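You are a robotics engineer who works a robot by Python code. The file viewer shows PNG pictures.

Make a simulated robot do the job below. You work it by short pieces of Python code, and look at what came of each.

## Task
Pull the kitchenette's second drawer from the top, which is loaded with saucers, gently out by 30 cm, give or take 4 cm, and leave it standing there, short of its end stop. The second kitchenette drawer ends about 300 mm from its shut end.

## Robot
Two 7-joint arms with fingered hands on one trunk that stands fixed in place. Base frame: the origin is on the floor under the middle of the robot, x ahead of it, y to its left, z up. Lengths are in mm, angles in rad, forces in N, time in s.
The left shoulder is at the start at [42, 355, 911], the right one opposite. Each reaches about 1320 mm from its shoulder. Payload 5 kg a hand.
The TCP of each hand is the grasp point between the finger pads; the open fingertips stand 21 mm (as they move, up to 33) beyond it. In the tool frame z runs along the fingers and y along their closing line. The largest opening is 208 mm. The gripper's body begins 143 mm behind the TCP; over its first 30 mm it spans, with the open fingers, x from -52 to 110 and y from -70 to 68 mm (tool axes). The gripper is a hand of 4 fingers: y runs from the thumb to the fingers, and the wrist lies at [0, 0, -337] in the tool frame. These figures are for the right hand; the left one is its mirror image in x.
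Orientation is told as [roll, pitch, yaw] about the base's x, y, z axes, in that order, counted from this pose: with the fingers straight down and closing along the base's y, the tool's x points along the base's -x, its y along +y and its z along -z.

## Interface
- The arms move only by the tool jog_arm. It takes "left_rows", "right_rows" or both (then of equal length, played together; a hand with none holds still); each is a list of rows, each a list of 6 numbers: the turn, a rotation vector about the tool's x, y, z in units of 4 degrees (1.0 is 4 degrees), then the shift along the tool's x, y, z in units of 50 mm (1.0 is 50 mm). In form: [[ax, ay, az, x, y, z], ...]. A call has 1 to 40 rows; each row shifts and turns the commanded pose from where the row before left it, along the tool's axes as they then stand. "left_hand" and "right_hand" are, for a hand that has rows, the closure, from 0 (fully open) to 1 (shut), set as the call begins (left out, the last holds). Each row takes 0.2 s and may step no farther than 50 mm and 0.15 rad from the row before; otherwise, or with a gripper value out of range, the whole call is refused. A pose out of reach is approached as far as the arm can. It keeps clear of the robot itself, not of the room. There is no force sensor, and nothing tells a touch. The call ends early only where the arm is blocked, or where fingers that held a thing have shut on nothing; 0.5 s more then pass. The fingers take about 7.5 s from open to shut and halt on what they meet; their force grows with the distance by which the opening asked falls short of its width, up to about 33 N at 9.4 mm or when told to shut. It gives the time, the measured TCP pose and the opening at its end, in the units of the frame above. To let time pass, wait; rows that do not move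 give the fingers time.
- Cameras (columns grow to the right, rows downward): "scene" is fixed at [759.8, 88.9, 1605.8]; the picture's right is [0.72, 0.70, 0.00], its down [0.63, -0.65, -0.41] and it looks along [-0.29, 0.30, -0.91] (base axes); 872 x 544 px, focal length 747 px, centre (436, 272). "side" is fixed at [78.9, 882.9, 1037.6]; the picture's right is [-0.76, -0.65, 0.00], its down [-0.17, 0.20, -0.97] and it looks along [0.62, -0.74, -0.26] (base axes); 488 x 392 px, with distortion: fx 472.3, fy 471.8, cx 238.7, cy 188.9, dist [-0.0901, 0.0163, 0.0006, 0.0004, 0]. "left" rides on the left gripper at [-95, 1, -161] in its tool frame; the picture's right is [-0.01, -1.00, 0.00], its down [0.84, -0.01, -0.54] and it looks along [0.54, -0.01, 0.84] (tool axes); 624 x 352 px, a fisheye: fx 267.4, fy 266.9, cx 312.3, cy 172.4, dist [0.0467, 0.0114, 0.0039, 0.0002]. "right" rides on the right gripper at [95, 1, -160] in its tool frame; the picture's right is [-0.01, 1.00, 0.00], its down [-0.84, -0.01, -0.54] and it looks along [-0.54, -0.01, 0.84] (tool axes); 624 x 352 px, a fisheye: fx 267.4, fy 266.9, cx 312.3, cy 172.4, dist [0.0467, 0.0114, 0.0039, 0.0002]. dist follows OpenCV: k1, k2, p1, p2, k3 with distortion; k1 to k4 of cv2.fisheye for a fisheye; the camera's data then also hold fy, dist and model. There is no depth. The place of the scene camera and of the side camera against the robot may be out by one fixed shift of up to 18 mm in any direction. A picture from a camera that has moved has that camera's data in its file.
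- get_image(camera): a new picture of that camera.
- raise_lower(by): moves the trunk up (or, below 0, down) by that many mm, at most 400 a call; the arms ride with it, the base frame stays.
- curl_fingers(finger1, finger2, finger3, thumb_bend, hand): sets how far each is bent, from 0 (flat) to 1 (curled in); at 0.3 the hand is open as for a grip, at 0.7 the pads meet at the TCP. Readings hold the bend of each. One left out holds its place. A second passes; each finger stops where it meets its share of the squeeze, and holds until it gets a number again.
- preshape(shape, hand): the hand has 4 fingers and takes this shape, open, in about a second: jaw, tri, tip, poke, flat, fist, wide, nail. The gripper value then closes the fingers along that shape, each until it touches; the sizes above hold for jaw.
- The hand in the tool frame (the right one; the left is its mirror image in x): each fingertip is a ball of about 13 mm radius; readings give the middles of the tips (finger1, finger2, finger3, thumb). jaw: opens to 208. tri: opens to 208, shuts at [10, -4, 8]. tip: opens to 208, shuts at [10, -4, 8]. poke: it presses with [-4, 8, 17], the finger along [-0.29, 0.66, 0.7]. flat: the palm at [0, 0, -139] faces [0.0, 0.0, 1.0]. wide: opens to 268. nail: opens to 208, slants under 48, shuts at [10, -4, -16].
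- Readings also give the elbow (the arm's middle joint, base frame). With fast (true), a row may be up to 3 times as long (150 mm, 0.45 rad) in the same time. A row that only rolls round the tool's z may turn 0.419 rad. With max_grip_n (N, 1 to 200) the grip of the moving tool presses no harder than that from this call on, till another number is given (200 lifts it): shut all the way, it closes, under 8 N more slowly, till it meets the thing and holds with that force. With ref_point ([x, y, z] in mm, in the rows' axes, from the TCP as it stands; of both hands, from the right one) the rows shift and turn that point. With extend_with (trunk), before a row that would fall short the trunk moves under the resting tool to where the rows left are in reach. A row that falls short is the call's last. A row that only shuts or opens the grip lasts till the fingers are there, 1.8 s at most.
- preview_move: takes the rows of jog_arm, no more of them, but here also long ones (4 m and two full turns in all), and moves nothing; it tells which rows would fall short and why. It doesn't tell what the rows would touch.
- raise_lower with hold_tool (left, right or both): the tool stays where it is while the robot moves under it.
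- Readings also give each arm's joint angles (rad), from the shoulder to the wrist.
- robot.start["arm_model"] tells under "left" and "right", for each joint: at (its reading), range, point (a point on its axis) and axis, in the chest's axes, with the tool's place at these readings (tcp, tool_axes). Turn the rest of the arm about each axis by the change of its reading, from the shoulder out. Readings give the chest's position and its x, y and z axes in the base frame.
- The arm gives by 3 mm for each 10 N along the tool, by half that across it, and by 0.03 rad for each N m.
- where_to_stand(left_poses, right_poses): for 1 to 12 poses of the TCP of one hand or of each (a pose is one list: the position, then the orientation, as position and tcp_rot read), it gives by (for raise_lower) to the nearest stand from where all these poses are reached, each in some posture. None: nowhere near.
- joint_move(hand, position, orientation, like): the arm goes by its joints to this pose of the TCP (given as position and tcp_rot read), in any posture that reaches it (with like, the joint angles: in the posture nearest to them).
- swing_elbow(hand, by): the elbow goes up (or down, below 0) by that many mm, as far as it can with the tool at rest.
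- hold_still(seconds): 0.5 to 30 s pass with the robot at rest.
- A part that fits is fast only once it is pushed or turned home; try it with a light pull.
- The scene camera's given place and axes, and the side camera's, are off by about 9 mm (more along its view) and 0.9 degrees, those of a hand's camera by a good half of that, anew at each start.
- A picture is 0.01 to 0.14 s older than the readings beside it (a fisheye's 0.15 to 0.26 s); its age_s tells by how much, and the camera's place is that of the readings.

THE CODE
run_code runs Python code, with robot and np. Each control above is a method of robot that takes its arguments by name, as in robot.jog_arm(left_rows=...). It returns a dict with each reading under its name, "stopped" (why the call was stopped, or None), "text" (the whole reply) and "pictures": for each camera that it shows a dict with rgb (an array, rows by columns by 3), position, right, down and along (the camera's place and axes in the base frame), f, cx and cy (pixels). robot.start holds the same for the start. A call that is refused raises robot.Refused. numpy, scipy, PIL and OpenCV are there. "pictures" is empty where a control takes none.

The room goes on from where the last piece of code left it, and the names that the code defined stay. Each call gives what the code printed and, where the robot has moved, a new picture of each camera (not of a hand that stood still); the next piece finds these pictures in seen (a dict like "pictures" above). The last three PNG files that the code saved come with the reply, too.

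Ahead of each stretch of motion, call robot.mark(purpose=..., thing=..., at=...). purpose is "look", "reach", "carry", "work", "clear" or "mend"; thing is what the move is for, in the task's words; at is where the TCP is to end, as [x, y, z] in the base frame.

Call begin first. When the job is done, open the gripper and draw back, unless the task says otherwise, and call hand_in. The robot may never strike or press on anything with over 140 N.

Request:
begin()

```text
The code runs in /workdir/runs/start0.
time: 0.0
left_position: [605.9, 605.4, 927.8]
left_tcp_rot: [-0.001, -0.001, 0.43]
left_finger_gap: 208.0
left_shape: jaw
left_bend: [0.3, 0.3, 0.3, 0.3]
left_fingertips: [[-28.6, 117.0, 7.7], [29.5, 117.1, 7.6], [28.8, -116.4, 8.1], [-28.7, -116.6, 8.4]]
left_joint angles: [-0.124, 2.309, 0.353, 1.676, -0.85, 1.555, -0.829]
left_elbow: [150.8, 722.5, 1248.6]
right_position: [674.5, -0.5, 901.6]
right_tcp_rot: [0.0, -0.001, 0.429]
right_finger_gap: 208.0
right_shape: jaw
right_bend: [0.3, 0.3, 0.3, 0.3]
right_fingertips: [[29.4, 116.2, 9.0], [-28.6, 116.1, 9.1], [-29.4, -116.2, 9.5], [28.5, -117.4, 8.2]]
right_joint angles: [1.963, 0.187, -1.319, 1.403, -1.311, 1.913, 2.443]
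right_elbow: [521.4, -412.6, 1071.6]
trunk travel left (down, up): [-290.0, 331.0]
chest position: [22.6, 0.2, 912.6]
chest axes: [[0.9962, 0.0, -0.087], [0.0, 1.0, 0.0], [0.087, 0.0, 0.9962]]
at 0 s; pictures: scene, right, left, side
```

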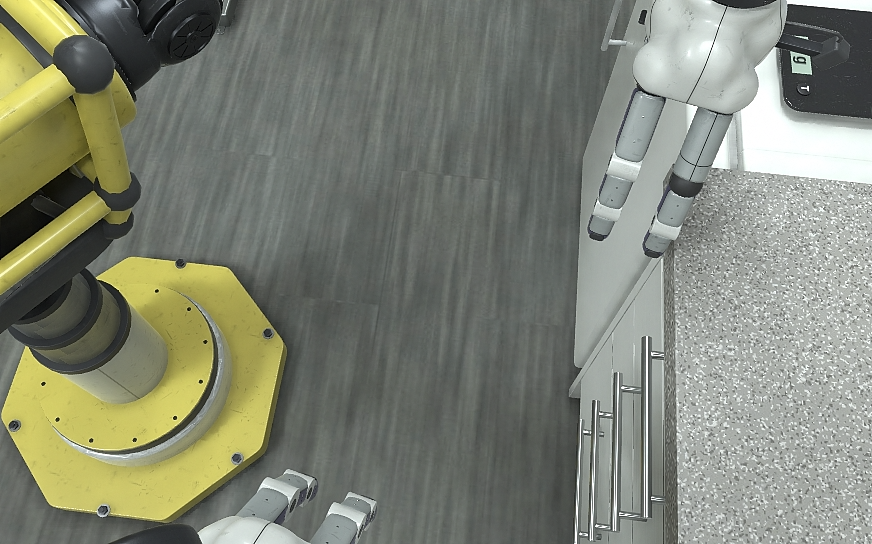

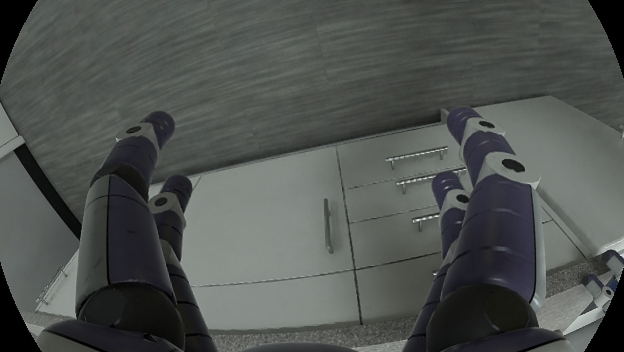

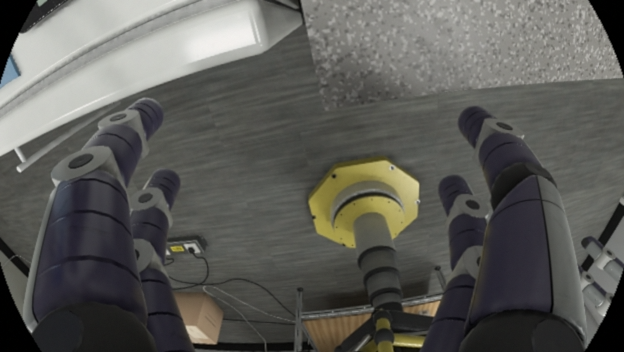

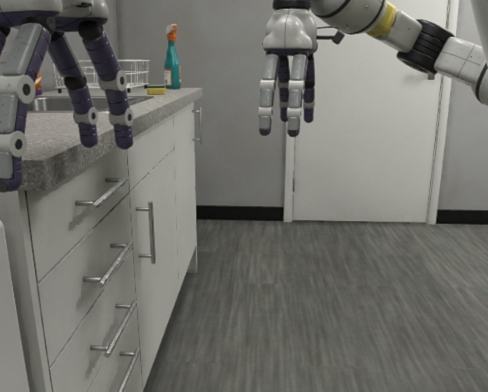

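```python
from PIL import Image
import cv2
S=robot.start
print(S.keys())
P=S['pictures']
for k,p in P.items():
    print(k,{a:(np.round(b,4) if a not in('rgb','model') else (b.shape if a=='rgb' else b)) for a,b in p.items()})
def crop(p,box,s,name):
    im=Image.fromarray(p['rgb']).crop(box)
    im=im.resize((im.width*s,im.height*s),Image.BICUBIC); im.save(name)
crop(P['scene'],(540,300,720,544),5,'a.png')
crop(P['side'],(0,140,220,392),5,'b.png')
crop(P['right'],(310,90,570,340),5,'c.png')
print(S['arm_model'])
```

```text
dict_keys(['stopped', 'text', 'time', 'left_position', 'left_tcp_rot', 'left_finger_gap', 'left_shape', 'left_bend', 'left_fingertips', 'left_joint angles', 'left_elbow', 'right_position', 'right_tcp_rot', 'right_finger_gap', 'right_shape', 'right_bend', 'right_fingertips', 'right_joint angles', 'right_elbow', 'trunk travel left (down, up)', 'chest position', 'chest axes', 'pictures', 'arm_model'])
scene {'position': array([ 759.8,   88.9, 1605.8]), 'right': array([0.7176, 0.6965, 0.    ]), 'down': array([ 0.6347, -0.6539, -0.4117]), 'along': array([-0.2868,  0.2954, -0.9113]), 'f': np.float64(747.3), 'cx': np.float64(436.0), 'cy': np.float64(272.0), 'age_s': np.float64(0.092), 'rgb': (544, 872, 3)}
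right {'position': array([ 588.2,  -39.1, 1061.6]), 'right': array([-4.033e-01,  9.150e-01, -1.000e-04]), 'down': array([0.7702, 0.3396, 0.5397]), 'along': array([ 0.494 ,  0.2175, -0.8418]), 'f': np.float64(267.4), 'cx': np.float64(312.3), 'cy': np.float64(172.4), 'fy': np.float64(266.9), 'dist': array([0.0467, 0.0114, 0.0039, 0.0002]), 'model': 'fisheye', 'age_s': np.float64(0.228), 'rgb': (352, 624, 3)}
left {'position': array([ 691.5,  645.5, 1089.6]), 'right': array([ 4.291e-01, -9.032e-01, -6.000e-04]), 'down': array([-0.7601, -0.3614,  0.54  ]), 'along': array([-0.488 , -0.2313, -0.8417]), 'f': np.float64(267.4), 'cx': np.float64(312.3), 'cy': np.float64(172.4), 'fy': np.float64(266.9), 'dist': array([0.0467, 0.0114, 0.0039, 0.0002]), 'model': 'fisheye', 'age_s': np.float64(0.223), 'rgb': (352, 624, 3)}
side {'position': array([  78.9,  882.9, 1037.6]), 'right': array([-0.7632, -0.6461,  0.    ]), 'down': array([-0.1682,  0.1987, -0.9655]), 'along': array([ 0.6238, -0.7369, -0.2604]), 'f': np.float64(472.3), 'cx': np.float64(238.7), 'cy': np.float64(188.9), 'fy': np.float64(471.8), 'dist': array([-0.0901,  0.0163,  0.0006,  0.0004,  0.    ]), 'model': 'radial', 'age_s': np.float64(0.092), 'rgb': (392, 488, 3)}
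{'left': {'at': [-0.12374, 2.30907, 0.35186, 1.67464, -0.84945, 1.55491, -0.82886], 'range': [[-1.15192, 2.96706], [-0.40143, 2.56563], [-2.56563, 2.56563], [0.03491, 2.51327], [-2.86234, 2.86234], [-2.00713, 2.00713], [-3.00197, 3.00197]], 'point': [[20.0, 268.6, 0.0], [20.0, 355.3, 0.0], [32.7, 468.4, 102.1], [98.2, 723.6, 345.5], [247.9, 703.8, 380.8], [551.5, 605.5, 402.2], [556.3, 605.4, 347.4]], 'axis': [[0.0, -1.0, 0.0], [0.9923, 0.0, -0.1235], [-0.0831, -0.7396, -0.6679], [0.2562, 0.6318, -0.7315], [-0.9492, 0.3074, -0.067], [0.3063, 0.9516, 0.0264], [-0.0869, 0.0003, 0.9962]], 'slides': [False, False, False, False, False, False, False], 'tcp': [580.8, 605.3, 66.3], 'tool_axes': [[-0.9058, -0.4164, -0.0789], [-0.4148, 0.9092, -0.0365], [0.0869, -0.0003, -0.9962]]}, 'right': {'at': [1.96297, 0.18623, -1.31999, 1.40377, -1.30987, 1.91288, 2.44294], 'range': [[-1.15192, 2.96706], [-0.40143, 2.56563], [-2.56563, 2.56563], [0.03491, 2.51327], [-2.86234, 2.86234], [-2.00713, 2.00713], [-3.00197, 3.00197]], 'point': [[20.0, -268.6, 0.0], [20.0, -355.3, 0.0], [158.9, -383.6, 57.4], [485.4, -414.2, 202.5], [551.5, -290.2, 268.0], [622.1, 0.2, 382.0], [626.9, 0.2, 327.2]], 'axis': [[0.0, -1.0, 0.0], [0.3822, 0.0, -0.9241], [0.9081, -0.1851, 0.3756], [-0.4127, -0.2439, 0.8776], [0.2208, 0.908, 0.3562], [-0.9602, 0.2663, -0.0837], [0.0869, 0.0001, -0.9962]], 'slides': [False, False, False, False, False, False, False], 'tcp': [651.4, 0.2, 46.1], 'tool_axes': [[-0.9059, -0.416, -0.079], [-0.4144, 0.9094, -0.036], [0.0869, 0.0001, -0.9962]]}}
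at 0 s; pictures: a.png, b.png, c.png
```

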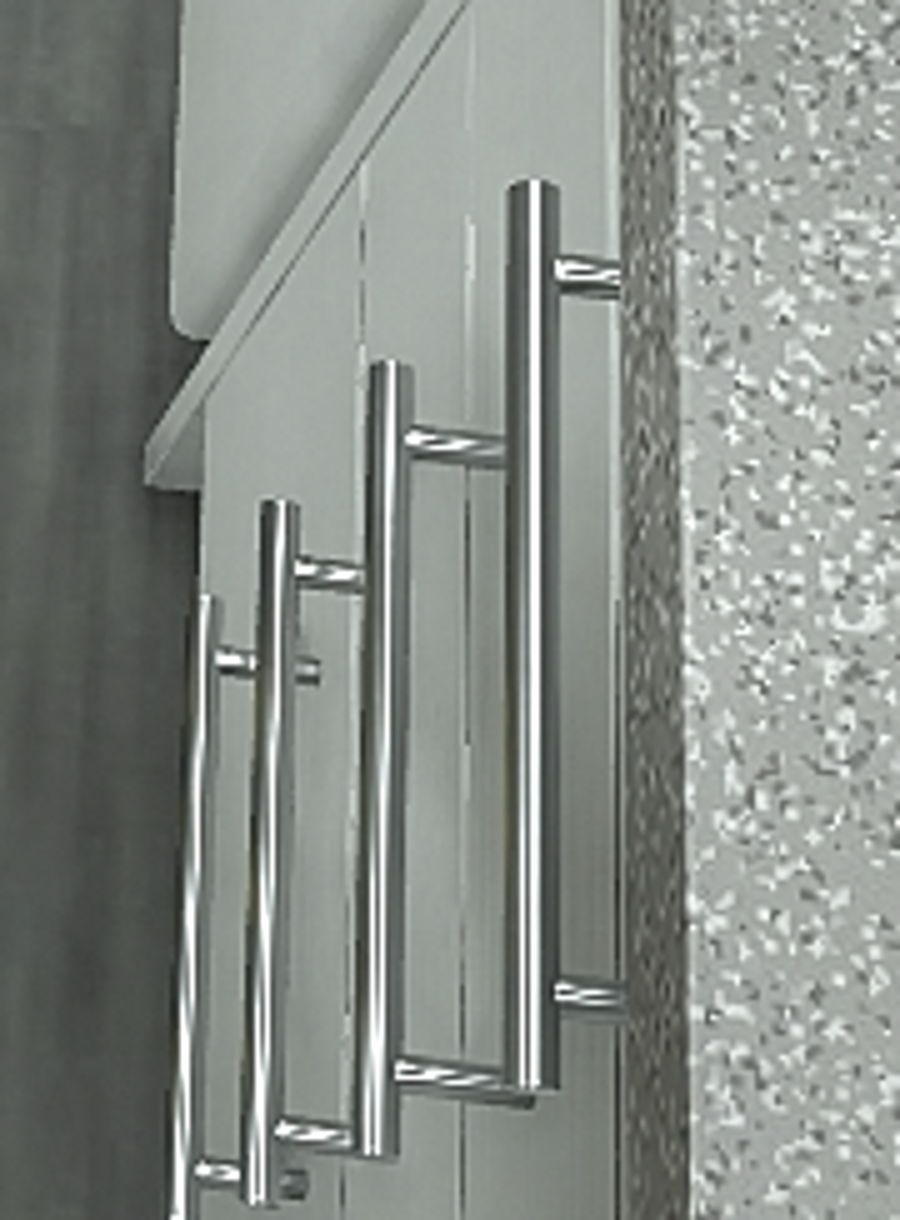

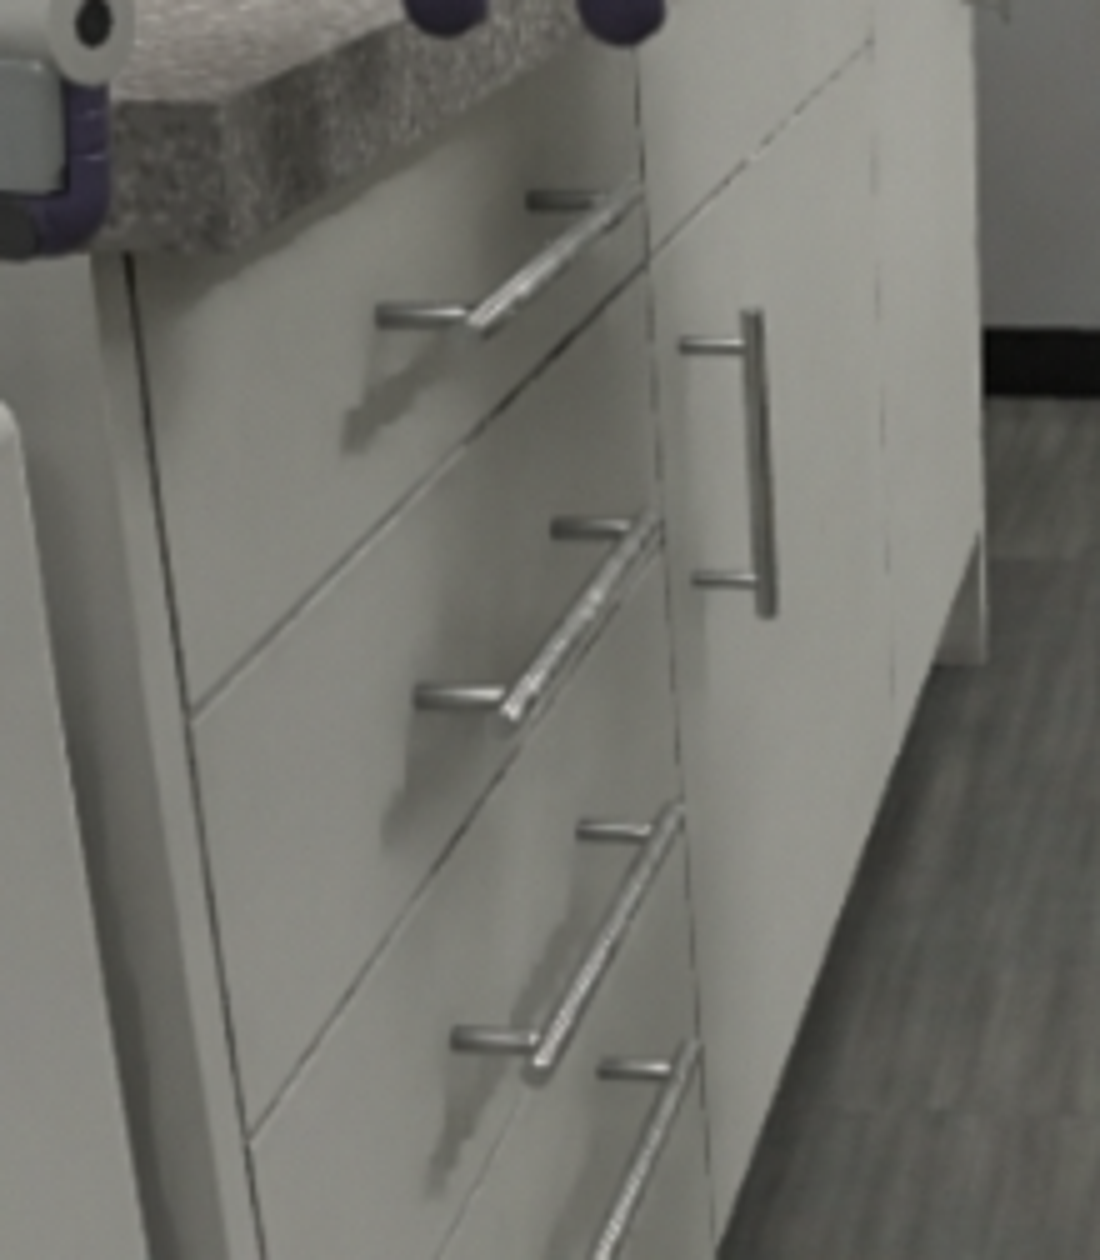

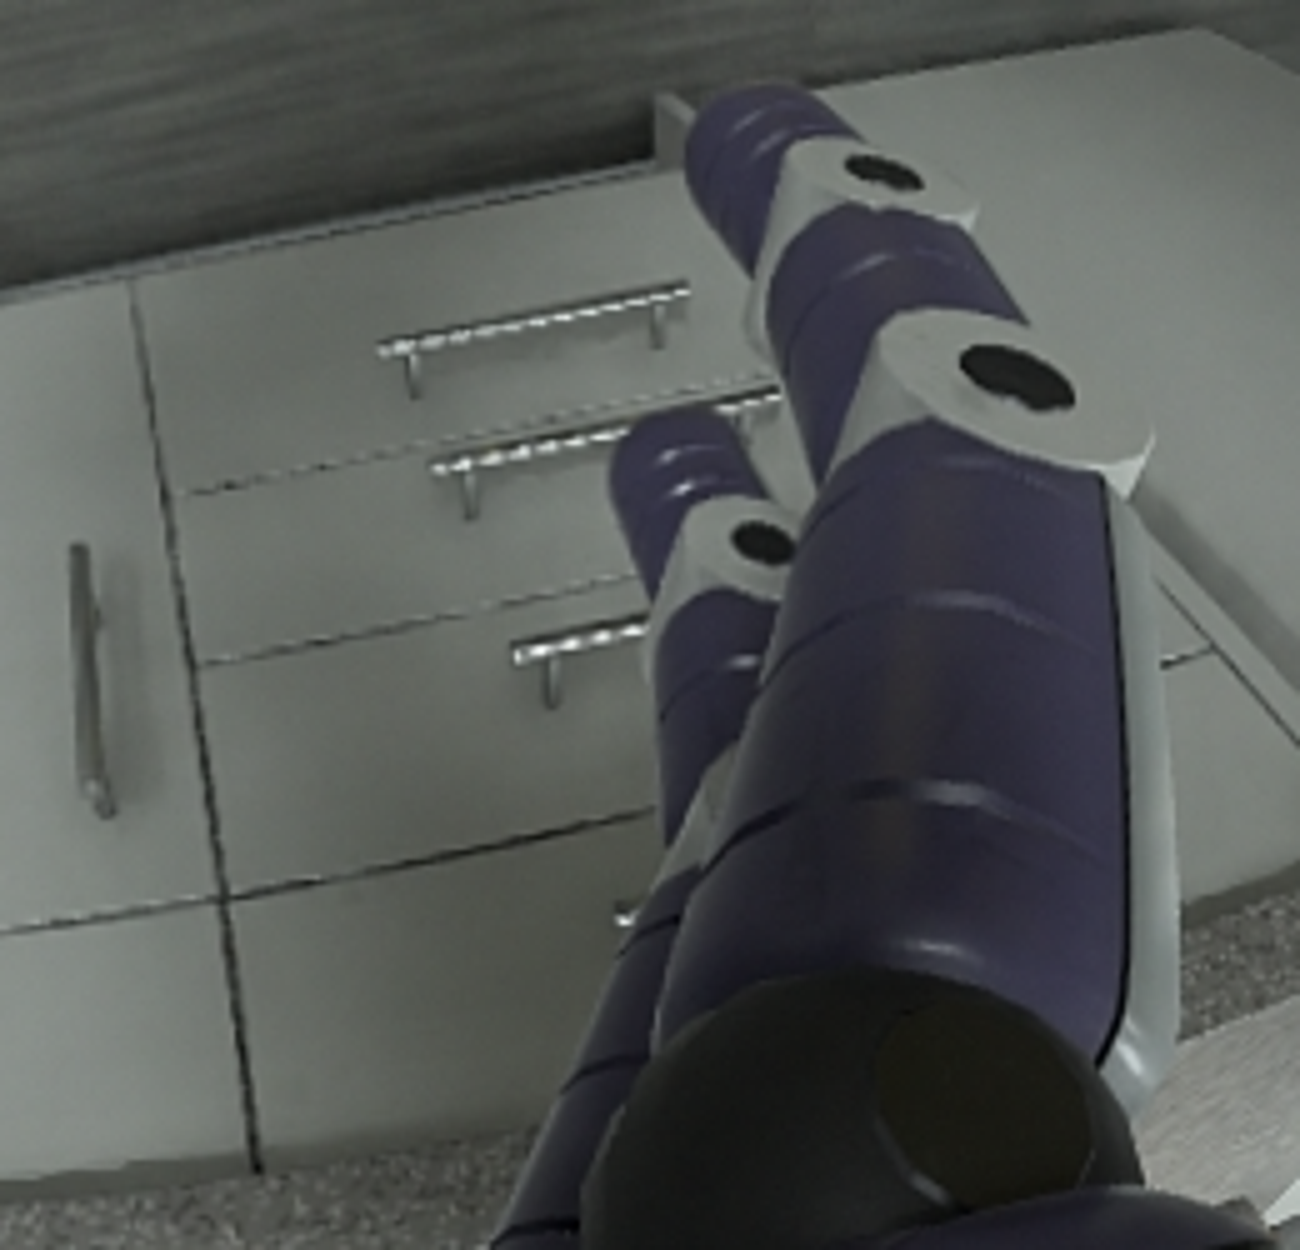

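```python
from scipy.spatial.transform import Rotation as Rot
from scipy.optimize import least_squares
def K(p): return np.array([[p['f'],0,p['cx']],[0,p.get('fy',p['f']),p['cy']],[0,0,1.]])
def Rc(p): return np.array([p['right'],p['down'],p['along']]).T
def ray(p,uv):
    pt=np.array([[uv]],float)
    m=p.get('model')
    if m=='fisheye': n=cv2.fisheye.undistortPoints(pt,K(p),np.array(p['dist'],float))[0,0]
    elif m: n=cv2.undistortPoints(pt,K(p),np.array(p['dist'],float))[0,0]
    else: n=np.array([(uv[0]-p['cx'])/p['f'],(uv[1]-p['cy'])/p['f']])
    d=Rc(p)@np.array([n[0],n[1],1.]); return np.array(p['position'],float),d/np.linalg.norm(d)
def proj(p,X):
    X=np.atleast_2d(np.array(X,float)); c=(X-p['position'])@Rc(p)
    m=p.get('model')
    if m=='fisheye':
        r=np.hypot(c[:,0],c[:,1]); th=np.arctan2(r,c[:,2]); k=p['dist']
        td=th*(1+k[0]*th**2+k[1]*th**4+k[2]*th**6+k[3]*th**8)
        return np.c_[p['f']*td*c[:,0]/r+p['cx'],p['fy']*td*c[:,1]/r+p['cy']]
    return cv2.projectPoints(c,np.zeros(3),np.zeros(3),K(p),np.array(p.get('dist',np.zeros(5)),float))[0][:,0]
def tri(rays):
    A=np.zeros((3,3));b=np.zeros(3)
    for o,d in rays:
        M=np.eye(3)-np.outer(d,d);A+=M;b+=M@o
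    X=np.linalg.solve(A,b)
    return X,[round(float(np.linalg.norm(np.cross(X-o,d))),1) for o,d in rays]
sc=lambda x,y:('scene',(540+x/5-.5,300+y/5-.5))
sd=lambda x,y:('side',(x/5-.5,140+y/5-.5))
rt=lambda x,y:('right',(310+x/5-.5,90+y/5-.5))
obs={'h1L':[sc(533,183),sd(478,324)],'h1R':[sc(531,1088),sd(637,190),rt(615,915)],
'h2L':[sc(392,362),sd(510,714)],'h2R':[sc(376,1155),sd(655,518),rt(513,654)],
'h3L':[sc(280,502),sd(539,1070)],'h3R':[sc(256,1203),sd(677,810),rt(431,470)],
'h4L':[sc(206,595),rt(690,291)],'h4R':[sd(693,1045),rt(378,350)],
'b2R':[sc(535,1090),sd(553,527),rt(552,706)],'b4R':[sc(305,1185),sd(600,1068),rt(415,396)],'b4L':[sc(320,670),rt(657,346)],'b3R':[sd(578,829),rt(472,517)],
'c12R':[sd(648,262),rt(224,899)]}
T={}
for k,v in obs.items():
    X,e=tri([ray(P[c],uv) for c,uv in v]);T[k]=X;print(k,X.round(1),e)
for i in '1234':
    d=T['h%sL'%i]-T['h%sR'%i];print(i,np.linalg.norm(d).round(1),np.degrees(np.arctan2(d[1],d[0])).round(2),((T['h%sL'%i]+T['h%sR'%i])/2).round(1))
```

```text
h1L [738.3 462.7 807.6] [7.7, 7.7]
h1R [855.3 308.3 802.3] [7.0, 10.8, 6.8]
h2L [738.2 463.1 665.4] [8.1, 8.1]
h2R [855.5 309.  660.2] [8.5, 10.3, 5.5]
h3L [738.2 463.7 521. ] [9.6, 9.6]
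h3R [855.  307.6 521.3] [9.3, 10.8, 4.2]
h4L [730.4 451.3 418.1] [1.5, 1.5]
h4R [856.8 312.9 400.1] [7.2, 7.2]
b2R [874.2 347.  661.7] [8.5, 11.3, 5.5]
b4R [873.1 346.4 398.9] [9.9, 11.9, 4.7]
b4L [771.7 460.5 410.8] [1.8, 1.8]
b3R [874.5 352.7 520.9] [7.5, 7.5]
c12R [971.7 225.3 732.6] [8.0, 8.0]
1 193.8 127.16 [796.8 385.5 804.9]
2 193.8 127.27 [796.8 386.  662.8]
3 195.0 126.8 [796.6 385.6 521.2]
4 188.3 132.39 [793.6 382.1 409.1]
at 0 s; pictures: none, as the robot has not moved
```

```python
from PIL import ImageDraw
R0=np.diag([-1.,1,-1])
def Rtool(rpy): return Rot.from_euler('xyz',rpy).as_matrix()@R0
def rpy_of(R): return Rot.from_matrix(R@R0.T).as_euler('xyz')
def tips(r,h): return np.array(r[h+'_position'])+np.array(r[h+'_fingertips'])@Rtool(r[h+'_tcp_rot']).T
def over(p,box,s,pts,rad=None):
    im=Image.fromarray(p['rgb']).crop(box); im=im.resize((im.width*s,im.height*s),Image.BICUBIC)
    d=ImageDraw.Draw(im)
    if len(pts):
      for X,uv in zip(pts,proj(p,pts)):
        x,y=(uv[0]+.5-box[0])*s,(uv[1]+.5-box[1])*s
        r=3 if rad is None else rad*p['f']/np.linalg.norm(X-p['position'])*s
        d.ellipse([x-r,y-r,x+r,y+r],outline=(255,0,0))
    return im
allt=np.r_[tips(S,'left'),tips(S,'right')]
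over(P['scene'],(220,150,720,544),3,allt,13).save('a.png')
over(P['side'],(0,60,340,210),4,allt,13).save('b.png')
over(P['right'],(100,80,540,240),3,tips(S,'right'),13).save('c.png')

def rows_from(poses,p0,R_0):
    rows=[];p,R=np.array(p0,float),R_0
    for q,Q in poses:
        rv=Rot.from_matrix(R.T@Q).as_rotvec()
        rows.append(list(np.degrees(rv)/4)+list(R.T@(q-p)/50)); p,R=q,Q
    return [[float(x) for x in r] for r in rows]
ang=np.radians(37.1); n=np.array([np.cos(ang),np.sin(ang),0]); t=np.array([-n[1],n[0],0]); up=np.array([0,0,1.])
H=np.array([795,383,665.])
p0=np.array(S['right_position']);Rs=Rtool(S['right_tcp_rot'])
for sgn in (1,-1):
    Rg=np.array([np.cross(sgn*up,n),sgn*up,n]).T
    rv=Rot.from_matrix(Rs.T@Rg).as_rotvec()
    pre=H-150*n
    poses=[(p0+(pre-p0)*s,Rs@Rot.from_rotvec(rv*s).as_matrix()) for s in np.linspace(0,1,21)[1:]]
    poses+=[(H-d*n,Rg) for d in (100,50,0,-8,40,90,140,190,240,280,320,360)]
    r=robot.preview_move(right_rows=rows_from(poses,p0,Rs))
    print(sgn,np.linalg.norm(rv),rpy_of(Rg),r['text'])
```

```text
1 1.9726454230119388 [ 1.57079633  0.         -0.92327917] every row is in reach
right fingertips at the last pose, as now bent (base frame): [[498.0, 195.0, 781.0], [533.0, 149.0, 781.0], [533.0, 149.0, 549.0], [497.0, 195.0, 548.0]]
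-1 2.224213186302431 [-1.57079633  0.          2.21831348] right hand would fall short: row 18, 19, 20, 21, 22, 23, 24, 29, 30, 31, 32 (row 18: the arm would meet the robot's body; short by 16.0 mm and 0.105 rad; another posture of the arm reaches the last pose; with extend_with the robot looks for a place from which the rows are in reach)
right fingertips at the last pose, as now bent (base frame): [[533.0, 149.0, 549.0], [498.0, 195.0, 549.0], [498.0, 195.0, 781.0], [532.0, 148.0, 782.0]]
at 0 s; pictures: scene, side, a.png, b.png, c.png
```

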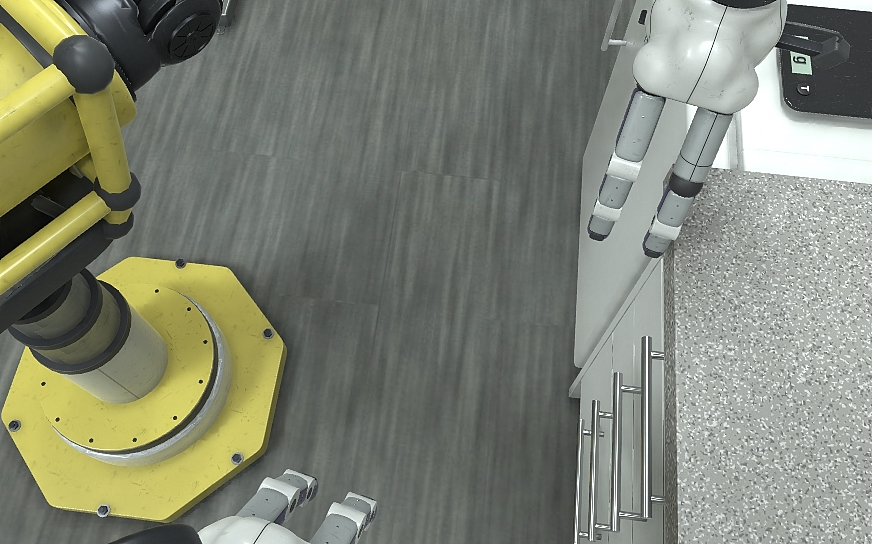

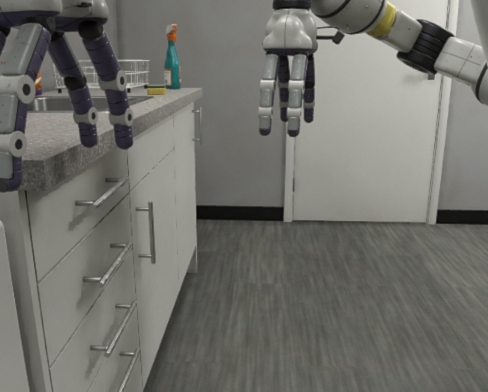

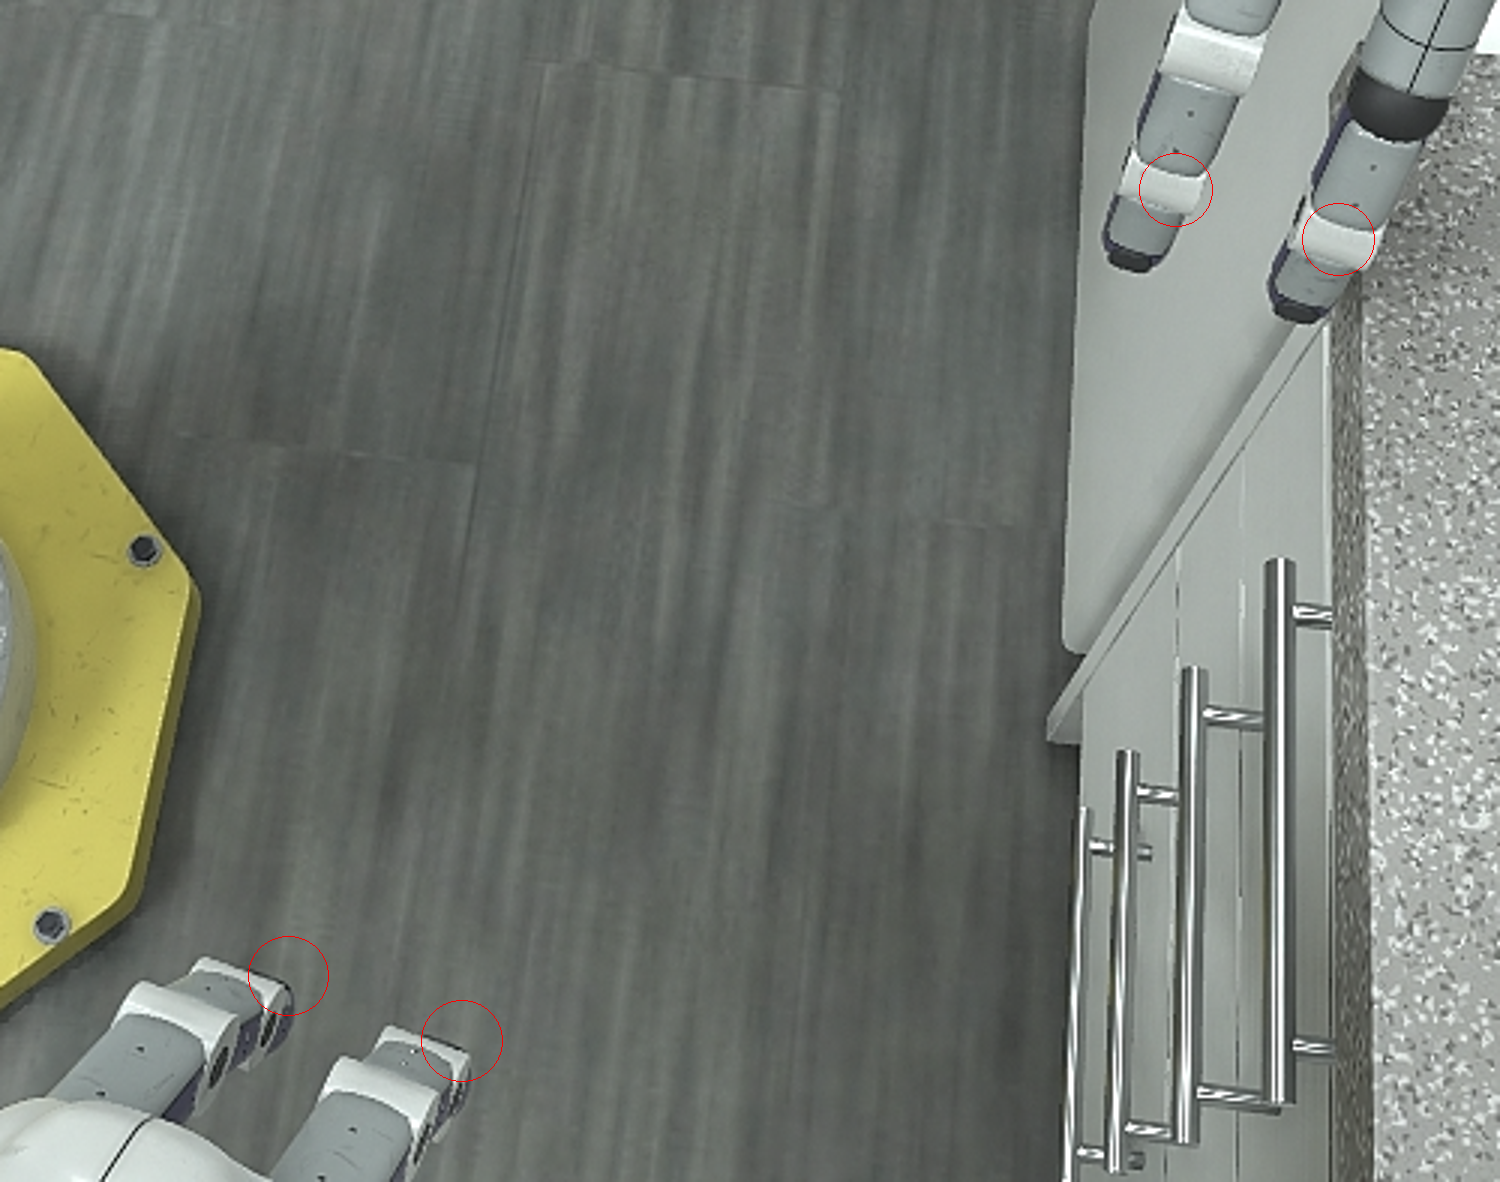

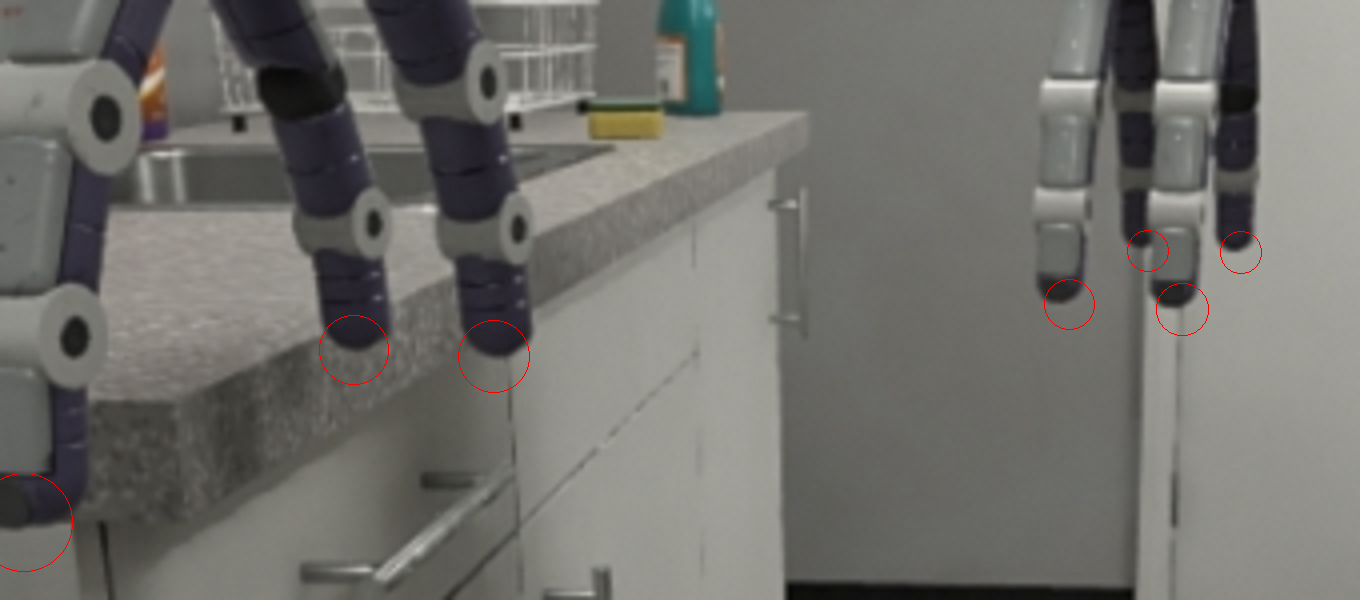

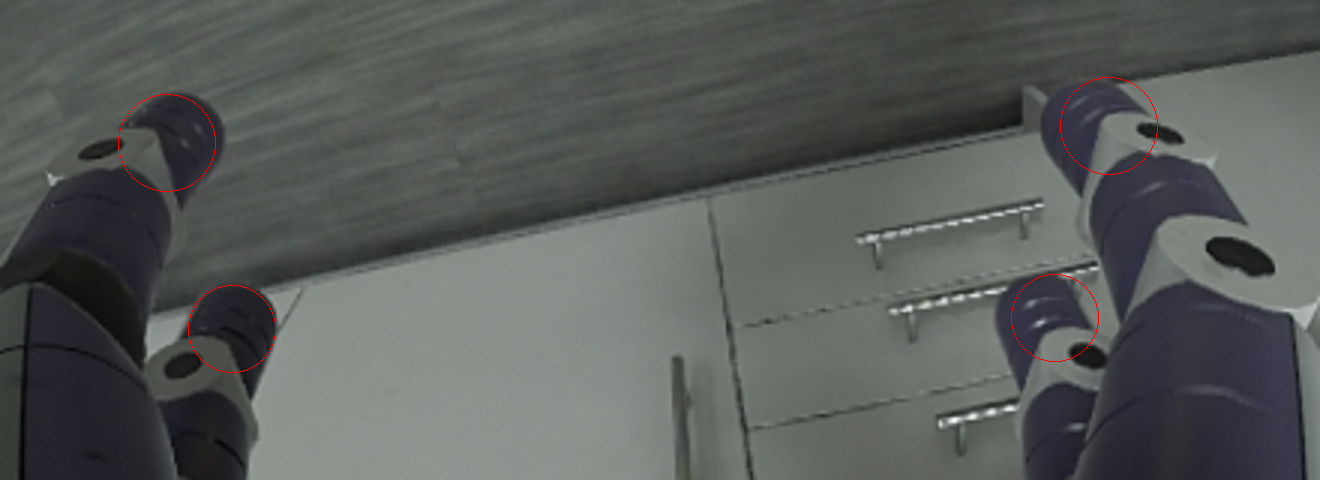

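```python
def corr(p,x):
    q=dict(p);R=Rc(p);U,_,Vt=np.linalg.svd(R);R=U@Vt
    q['position']=np.array(p['position'])+R@x[:3];R2=R@Rot.from_rotvec(x[3:6]).as_matrix()
    q['right'],q['down'],q['along']=R2.T;return q
def kp(g,name):
    ox,oy,a,z1,z2,z3,z4,L,Lp,s,W,zc=g
    nn=np.array([np.cos(a),np.sin(a),0]);tt=np.array([-nn[1],nn[0],0]);O=np.array([ox,oy,0])
    sg=1 if name[-1]=='L' else -1
    if name[0]=='c': return O+s*nn+sg*W*tt+up*zc
    z=[z1,z2,z3,z4][int(name[1])-1]
    if name[0]=='h': return O+sg*L*tt+up*z
    if name[0]=='j': return O+sg*Lp*tt+up*z
    if name[0]=='b': return O+sg*Lp*tt+s*nn+up*z
ob=[]
o2=dict(obs); o2['b2R']=[sc(535,1095),sd(553,527),rt(552,706)]
o2.update({'b1L':[sd(378,316)],'b1R':[sd(528,201)],'b2L':[sd(418,696)],'b3L':[sd(453,1039)],'c12L':[sd(192,720),rt(1213,650)],
 'j1L':[sc(533,271)],'j1R':[sc(531,993)],'j2L':[sc(390,437)],'j2R':[sc(378,1070)],'j3L':[sc(278,569)],'j3R':[sc(259,1129)]})
for k,v in o2.items():
    for c,uv in v: ob.append((c,P[c],k,np.array(uv),0.8))
tl,tr=tips(S,'left'),tips(S,'right')
def addtip(c,p,X,x,y,box,s,sig): ob.append((c,p,X,np.array([box[0]+x/s-.5,box[1]+y/s-.5]),sig))
def nearest(p,pts,x,y,box,s):
    uv=(proj(p,pts)+.5-np.array(box[:2]))*s; return pts[np.argmin(np.linalg.norm(uv-[x,y],axis=1))]
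for x,y,sg in[(1139,235,1.5),(1304,287,1.5),(253,1018,3),(428,1085,3)]: addtip('scene',P['scene'],nearest(P['scene'],allt,x,y,(220,150),3),x,y,(220,150),3,sg)
for x,y in[(354,316),(497,321),(1060,278),(1175,282),(1139,228),(1234,230)]: addtip('side',P['side'],nearest(P['side'],allt,x+5,y+25,(0,60),4),x,y,(0,60),4,1.0)
for x,y in[(176,141),(233,328),(1090,124),(1039,317)]: addtip('right',P['right'],nearest(P['right'],tr,x,y,(100,80),3),x,y,(100,80),3,1.5)
ci={'scene':0,'side':6,'right':12}
sig=np.r_[[12]*3,[.012]*3,[12]*3,[.012]*3,[4]*3,[.007]*3]
def res(x):
    r=[x[:18]/sig]
    for c,p,k,uv,s in ob:
        X=kp(x[18:],k) if isinstance(k,str) else k
        r.append((proj(corr(p,x[ci[c]:ci[c]+6]),X)[0]-uv)/s)
    return np.concatenate(r)
x0=np.r_[np.zeros(18),795,383,ang,805,663,521,400,97,80,38,225,733]
def fit(x0):
    f=least_squares(res,x0,x_scale='jac',loss='soft_l1')
    sd_=np.sqrt(np.diag(np.linalg.inv(f.jac.T@f.jac)))
    np.set_printoptions(suppress=True,linewidth=150)
    print(f.x[:18].reshape(3,6).round(4));print(f.x[18:].round(3),np.degrees(f.x[20]));print(sd_[18:].round(3));print('rms',np.sqrt(np.mean(f.fun**2)))
    for o,r in zip(ob,f.fun[18:].reshape(-1,2)):
        if np.abs(r).max()>1.5: print(o[0],o[2],r.round(1))
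    return f.x
xb=fit(x0)
```

```text
[[  3.8764 -15.4007  -0.0587  -0.0015   0.0087  -0.0035]
 [ -0.7522  12.4124 -12.7173  -0.0024   0.0036   0.0012]
 [  1.2168   0.1887  -5.5802  -0.0035   0.0031  -0.0017]]
[794.366 401.272   0.652 796.705 653.933 510.49  387.429 100.272  80.487  38.874 243.556 724.842] 37.33497139294422
[1.239 1.39  0.004 1.696 2.591 3.609 4.584 0.592 0.498 0.644 1.455 2.253]
rms 0.5919704449242752
side h1L [-2.2  2.2]
side h2L [-1.4  2. ]
side h2R [ 0.2 -1.7]
at 0 s; pictures: none, as the robot has not moved
```

```python
g=xb[18:];ang=g[2];n=np.array([np.cos(ang),np.sin(ang),0]);t=np.array([-n[1],n[0],0]);H=np.array([g[0],g[1],g[4]])
Rg=np.array([t,up,n]).T
rv=Rot.from_matrix(Rs.T@Rg).as_rotvec()
pre=H-75*n; c1=H-220*n
N=28
u=np.linspace(0,1,N+1)[1:]; s=3*u**2-2*u**3
poses=[((1-a)**2*p0+2*a*(1-a)*c1+a*a*pre,Rs@Rot.from_rotvec(rv*a).as_matrix()) for a in s]
rows=rows_from(poses,p0,Rs)
full=rows_from(poses+[(H-d*n,Rg) for d in (30,-8,40,90,140,190,240,280,320,360)],p0,Rs)
pv=robot.preview_move(right_rows=full);print(pv['text'])
box=np.array([[x,y,z] for x in(-56,56) for y in(-130,130) for z in(-221,33)])
print('least clearance to handle plane',min(((H-(q+box@Q.T))@n).min() for q,Q in poses))
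if pv['text'].startswith('every row'):
    robot.mark(purpose='reach',thing='handle of the second drawer from the top',at=[float(v) for v in pre])
    r1=robot.jog_arm(right_rows=rows,right_hand=0.8);print(r1['text'])
    cmd=(pre.copy(),Rg.copy())
```

```text
right hand would fall short: row 19, 20, 21, 22, 24, 27, 29, 30, 38 (row 19: joint 5, 7 at its end (1 is at the shoulder); short by 16.0 mm and 0.105 rad; another posture of the arm reaches the last pose; with extend_with the robot looks for a place from which the rows are in reach)
right fingertips at the last pose, as now bent (base frame): [[498.0, 212.0, 770.0], [533.0, 166.0, 770.0], [533.0, 166.0, 538.0], [497.0, 211.0, 537.0]]
least clearance to handle plane 42.00000000000004
at 0 s; pictures: scene, side
```

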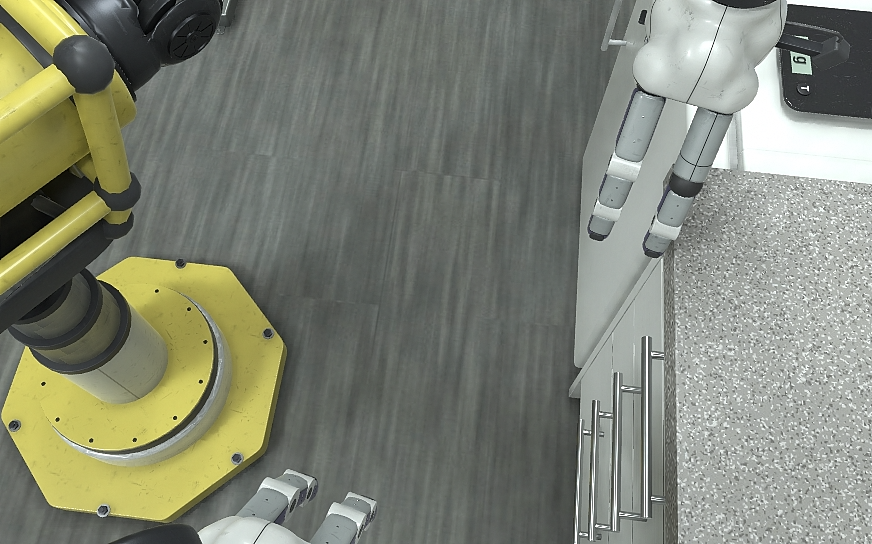

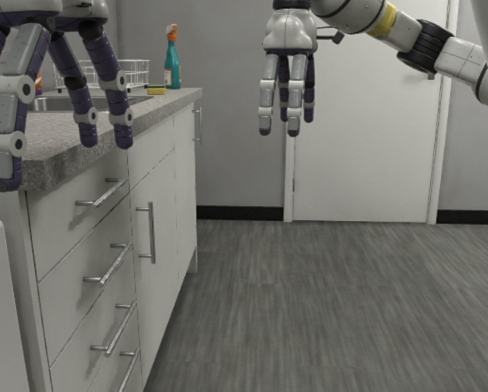

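```python
def fk(h,q,r=S):
    m=S['arm_model'][h];R=np.eye(3);T_=np.zeros(3);pts=[]
    for i in range(7):
        a=np.array(m['axis'][i]);a=a/np.linalg.norm(a);p=np.array(m['point'][i]);pts.append(R@p+T_)
        Ri=Rot.from_rotvec(a*(q[i]-m['at'][i])).as_matrix()
        T_=T_+R@(p-Ri@p);R=R@Ri
    C=np.array(r['chest axes']).T;c=np.array(r['chest position'])
    return C@(R@np.array(m['tcp'])+T_)+c, C@R@np.array(m['tool_axes']).T, np.array(pts)@C.T+c
q0=np.array(S['right_joint angles']);print(fk('right',q0))
def ik(h,p,R,qi,ez=None,lim=False):
    def f(q):
        a,B,pts=fk(h,q);r=[a-p,300*Rot.from_matrix(B.T@R).as_rotvec()]
        r.append([0.3*(pts[3][2]-ez)] if ez is not None else 3*(q-qi))
        return np.concatenate(r)
    rg=np.array(S['arm_model'][h]['range'])
    o=least_squares(f,qi,bounds=(rg[:,0],rg[:,1]) if lim else(-np.inf,np.inf));return o.x,np.linalg.norm(o.fun[:6])
for d in(0,75,150,280,350):
    for ez in(1150,1000,850,700,550):
        q,e=ik('right',H-d*n,Rg,np.array([1.5,.2,-1.3,1.4,0,-.6,0.]),ez);print(d,ez,q.round(2),round(e,1),fk('right',q)[2][3].round())
print()
q=q0
for p,R in poses[1::2]:
    q,e=ik('right',p,R,q);print(q.round(2),fk('right',q)[2][3].round())
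```

```text
(array([676.28767612,  -0.06769082, 902.47842036]), array([[-0.90998737, -0.41451769,  0.00092027],
       [-0.41455948,  0.91005686,  0.00111665],
       [-0.00123586,  0.00069197, -0.9999737 ]]), array([[  42.524     , -268.4       ,  910.86      ],
       [  42.524     , -355.1       ,  910.86      ],
       [ 185.86779998, -383.51571716,  955.95532213],
       [ 523.71239   , -414.39978501, 1072.1349832 ],
       [ 595.39981993, -290.56608278, 1131.8128057 ],
       [ 675.97848237,   -0.41048826, 1239.65078611],
       [ 676.04873872,   -0.35459161, 1184.64149755]]))
0 1150 [ 2.22 -0.77 -2.73  1.5   0.22 -1.09  3.04] 9.6 [ 363.    9. 1071.]
0 1000 [ 1.92 -0.43 -2.41  1.47 -0.04 -1.16  2.55] 0.0 [ 488. -122. 1000.]
0 850 [ 1.57 -0.18 -2.01  1.47 -0.3  -1.08  2.06] 0.0 [ 535. -232.  850.]
0 700 [ 1.23 -0.09 -1.64  1.47 -0.47 -0.94  1.65] 0.0 [ 500. -272.  700.]
0 550 [ 0.82 -0.16 -1.19  1.47 -0.58 -0.71  1.12] 0.0 [ 386. -242.  550.]
75 1150 [ 2.3  -0.76 -2.67  1.7   0.23 -1.24  3.07] 6.3 [ 348.    9. 1098.]
75 1000 [ 1.9  -0.33 -2.33  1.68 -0.09 -1.31  2.46] 0.0 [ 509. -167. 1000.]
75 850 [ 1.57 -0.1  -2.01  1.68 -0.31 -1.22  2.02] 0.0 [ 543. -271.  850.]
75 700 [ 1.24 -0.   -1.69  1.68 -0.46 -1.08  1.64] 0.0 [ 506. -317.  700.]
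75 550 [ 0.85 -0.03 -1.31  1.68 -0.56 -0.87  1.2 ] 0.0 [ 401. -304.  550.]
150 1150 [ 2.36 -0.77 -2.61  1.88  0.25 -1.39  3.1 ] 4.1 [ 333.   12. 1117.]
150 1000 [ 1.89 -0.27 -2.31  1.87 -0.12 -1.45  2.41] 0.0 [ 519. -195. 1000.]
150 850 [ 1.57 -0.04 -2.04  1.87 -0.33 -1.36  1.99] 0.0 [ 547. -300.  850.]
150 700 [ 1.25  0.07 -1.75  1.87 -0.48 -1.21  1.64] 0.0 [ 508. -353.  700.]
150 550 [ 0.86  0.07 -1.41  1.87 -0.57 -1.    1.24] 0.0 [ 404. -354.  550.]
280 1150 [ 2.45 -0.8  -2.52  2.16  0.32 -1.64  3.17] 2.7 [ 303.   26. 1130.]
280 1000 [ 1.89 -0.24 -2.33  2.16 -0.15 -1.72  2.38] 0.0 [ 523. -207. 1000.]
280 850 [ 1.58  0.   -2.12  2.16 -0.38 -1.6   1.97] 0.0 [ 549. -325.  850.]
280 700 [ 1.25  0.15 -1.87  2.16 -0.54 -1.43  1.63] 0.0 [ 506. -397.  700.]
280 550 [ 0.86  0.21 -1.56  2.16 -0.64 -1.2   1.27] 0.0 [ 398. -424.  550.]
350 1150 [ 2.48 -0.84 -2.46  2.3   0.38 -1.77  3.22] 3.4 [ 282.   41. 1126.]
350 1000 [ 1.9  -0.28 -2.37  2.29 -0.14 -1.88  2.41] 0.0 [ 518. -189. 1000.]
350 850 [ 1.58 -0.01 -2.19  2.29 -0.42 -1.76  1.97] 0.0 [ 549. -322.  850.]
350 700 [ 1.26  0.17 -1.96  2.29 -0.59 -1.56  1.62] 0.0 [ 505. -409.  700.]
350 550 [ 0.86  0.27 -1.65  2.29 -0.7  -1.3   1.28] 0.0 [ 391. -453.  550.]

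[ 1.95  0.19 -1.32  1.43 -1.32  1.88  2.47] [ 525. -418. 1066.]
[ 1.92  0.21 -1.31  1.49 -1.34  1.81  2.55] [ 529. -425. 1050.]
[ 1.87  0.23 -1.3   1.57 -1.39  1.69  2.66] [ 534. -436. 1025.]
[ 1.8   0.25 -1.3   1.67 -1.48  1.54  2.81] [ 539. -447.  991.]
[ 1.72  0.27 -1.31  1.78 -1.62  1.38  2.98] [ 542. -456.  950.]
[ 1.62  0.27 -1.32  1.87 -1.84  1.23  3.18] [ 543. -459.  900.]
[ 1.49  0.26 -1.33  1.94 -2.13  1.13  3.4 ] [ 539. -451.  836.]
[ 1.34  0.22 -1.33  1.97 -2.46  1.07  3.59] [ 524. -433.  760.]
[ 1.18  0.17 -1.32  1.95 -2.78  1.03  3.75] [ 497. -408.  683.]
[ 1.03  0.11 -1.3   1.9  -3.07  0.97  3.87] [ 460. -377.  618.]
[ 0.9   0.05 -1.27  1.83 -3.32  0.91  3.99] [ 423. -346.  570.]
[ 0.82 -0.01 -1.24  1.76 -3.52  0.85  4.09] [ 391. -317.  539.]
[ 0.76 -0.05 -1.22  1.7  -3.66  0.82  4.17] [ 370. -296.  523.]
[ 0.74 -0.06 -1.21  1.68 -3.71  0.8   4.2 ] [ 362. -288.  518.]
at 0 s; pictures: none, as the robot has not moved
```

```python
print([k for k in pv.keys()])
q1,_=ik('right',pre,Rg,np.array([1.57,-.1,-2.0,1.68,-.3,-1.2,2.0]),880);print(q1.round(2))
Lp=np.array(S['left_position']);LR=Rtool(S['left_tcp_rot'])
hb=np.array([[x,y,z] for x in(-56,0,56) for y in(-130,-65,0,65,130) for z in(-221,-100,-30,33)]+[[125,0,-160]])
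def clear(p,R):
    X=p+hb@R.T; l=(X-Lp)@LR
    d=np.linalg.norm(np.maximum(0,np.maximum(np.array([-56,-130,-340])-l,l-np.array([56,130,21]))),axis=1).min()
    return d,((H-X)@n).min()
def qpath(c,ss):
    c=c.reshape(2,7);return [q0+(q1-q0)*a+c[0]*np.sin(np.pi*a)+c[1]*np.sin(2*np.pi*a) for a in ss]
ss=np.linspace(0,1,15)
def cost(c):
    Q=qpath(c,ss);F=[fk('right',q) for q in Q];r=[]
    for i in range(1,len(Q)):
        r+=list((F[i][0]-F[i-1][0]))+list(150*Rot.from_matrix(F[i-1][1].T@F[i][1]).as_rotvec())+list(130*(Q[i]-Q[i-1])*np.array([1.5,1.5,1.5,1.5,1,1,1]))
        a,b=clear(F[i][0],F[i][1]);r+=[2*max(0,130-a),2*max(0,min(110,42+300*(1-ss[i]))-b)]
    return np.array(r)
c=least_squares(cost,np.zeros(14),max_nfev=30).x
for q in qpath(c,ss):
    p,R,pts=fk('right',q);print(q.round(2),p.round(),pts[3].round(),pts[5].round(),np.round(clear(p,R)))
def orth(R):
    U,_,V=np.linalg.svd(R);return U@V
e0=p0-fk('right',q0)[0]
poses=[]
for a,q in zip(s,qpath(c,s)):
    p,R,_=fk('right',q);poses.append((p+e0*(1-a),orth(R)))
poses[-1]=(pre,Rg)
rows=rows_from(poses,p0,Rs);A=np.array(rows);print(np.radians(4*np.linalg.norm(A[:,:3],axis=1)).max(),50*np.linalg.norm(A[:,3:],axis=1).max())
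full=rows_from(poses+[(H-d*n,Rg) for d in (30,-8,40,90,140,190,240,280,320,360)],p0,Rs)
pv=robot.preview_move(right_rows=full);print(pv['text'])
```

```text
['stopped', 'text', 'right hand would fall short', 'right fingertips at the last pose, as now bent (base frame)', 'pictures']
[ 1.63 -0.13 -2.08  1.68 -0.28 -1.24  2.1 ]
[ 1.96  0.19 -1.32  1.4  -1.31  1.91  2.44] [676.  -0. 902.] [ 524. -414. 1072.] [ 676.   -0. 1240.] [329. 254.]
[ 1.98  0.24 -1.4   1.43 -1.2   1.71  2.44] [679.  27. 882.] [ 518. -442. 1075.] [ 691.  -25. 1215.] [302. 231.]
[ 1.99  0.3  -1.48  1.47 -1.1   1.51  2.44] [683.  54. 866.] [ 513. -468. 1076.] [ 704.  -50. 1186.] [278. 207.]
[ 1.99  0.34 -1.57  1.52 -1.01  1.28  2.42] [688.  83. 849.] [ 507. -492. 1074.] [ 711.  -73. 1147.] [258. 183.]
[ 1.99  0.39 -1.65  1.58 -0.94  1.04  2.4 ] [694. 112. 829.] [ 503. -513. 1067.] [ 711.  -91. 1098.] [239. 160.]
[ 1.98  0.42 -1.74  1.66 -0.89  0.78  2.37] [696. 141. 806.] [ 501. -529. 1055.] [ 702. -103. 1039.] [222. 143.]
[ 1.95  0.44 -1.82  1.74 -0.84  0.51  2.33] [693. 169. 782.] [ 501. -539. 1040.] [ 682. -109.  974.] [206. 133.]
[ 1.92  0.44 -1.9   1.82 -0.81  0.24  2.29] [687. 193. 760.] [ 505. -541. 1023.] [ 654. -108.  909.] [191. 131.]
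[ 1.88  0.42 -1.96  1.89 -0.77 -0.03  2.24] [680. 214. 742.] [ 513. -533. 1003.] [ 621. -100.  848.] [181. 131.]
[ 1.84  0.38 -2.02  1.93 -0.72 -0.29  2.2 ] [678. 233. 727.] [ 523. -513.  983.] [588. -85. 796.] [171. 128.]
[ 1.8   0.32 -2.05  1.94 -0.67 -0.52  2.16] [684. 251. 713.] [ 535. -482.  962.] [558. -59. 753.] [163. 119.]
[ 1.75  0.23 -2.08  1.92 -0.59 -0.73  2.14] [698. 272. 698.] [ 546. -438.  941.] [534. -22. 718.] [158. 101.]
[ 1.71  0.12 -2.09  1.86 -0.5  -0.92  2.12] [715. 298. 683.] [ 553. -383.  920.] [514.  27. 691.] [156.  79.]
[ 1.67 -0.   -2.08  1.78 -0.39 -1.08  2.1 ] [730. 327. 668.] [ 552. -321.  900.] [493.  86. 669.] [154.  56.]
[ 1.63 -0.13 -2.08  1.68 -0.28 -1.24  2.1 ] [735. 356. 654.] [ 543. -256.  880.] [467. 151. 654.] [152.  42.]
0.12251669951000171 26.871044082646833
every row is in reach
right fingertips at the last pose, as now bent (base frame): [[498.0, 212.0, 770.0], [533.0, 166.0, 770.0], [533.0, 166.0, 538.0], [497.0, 211.0, 537.0]]
at 0 s; pictures: scene, side
```

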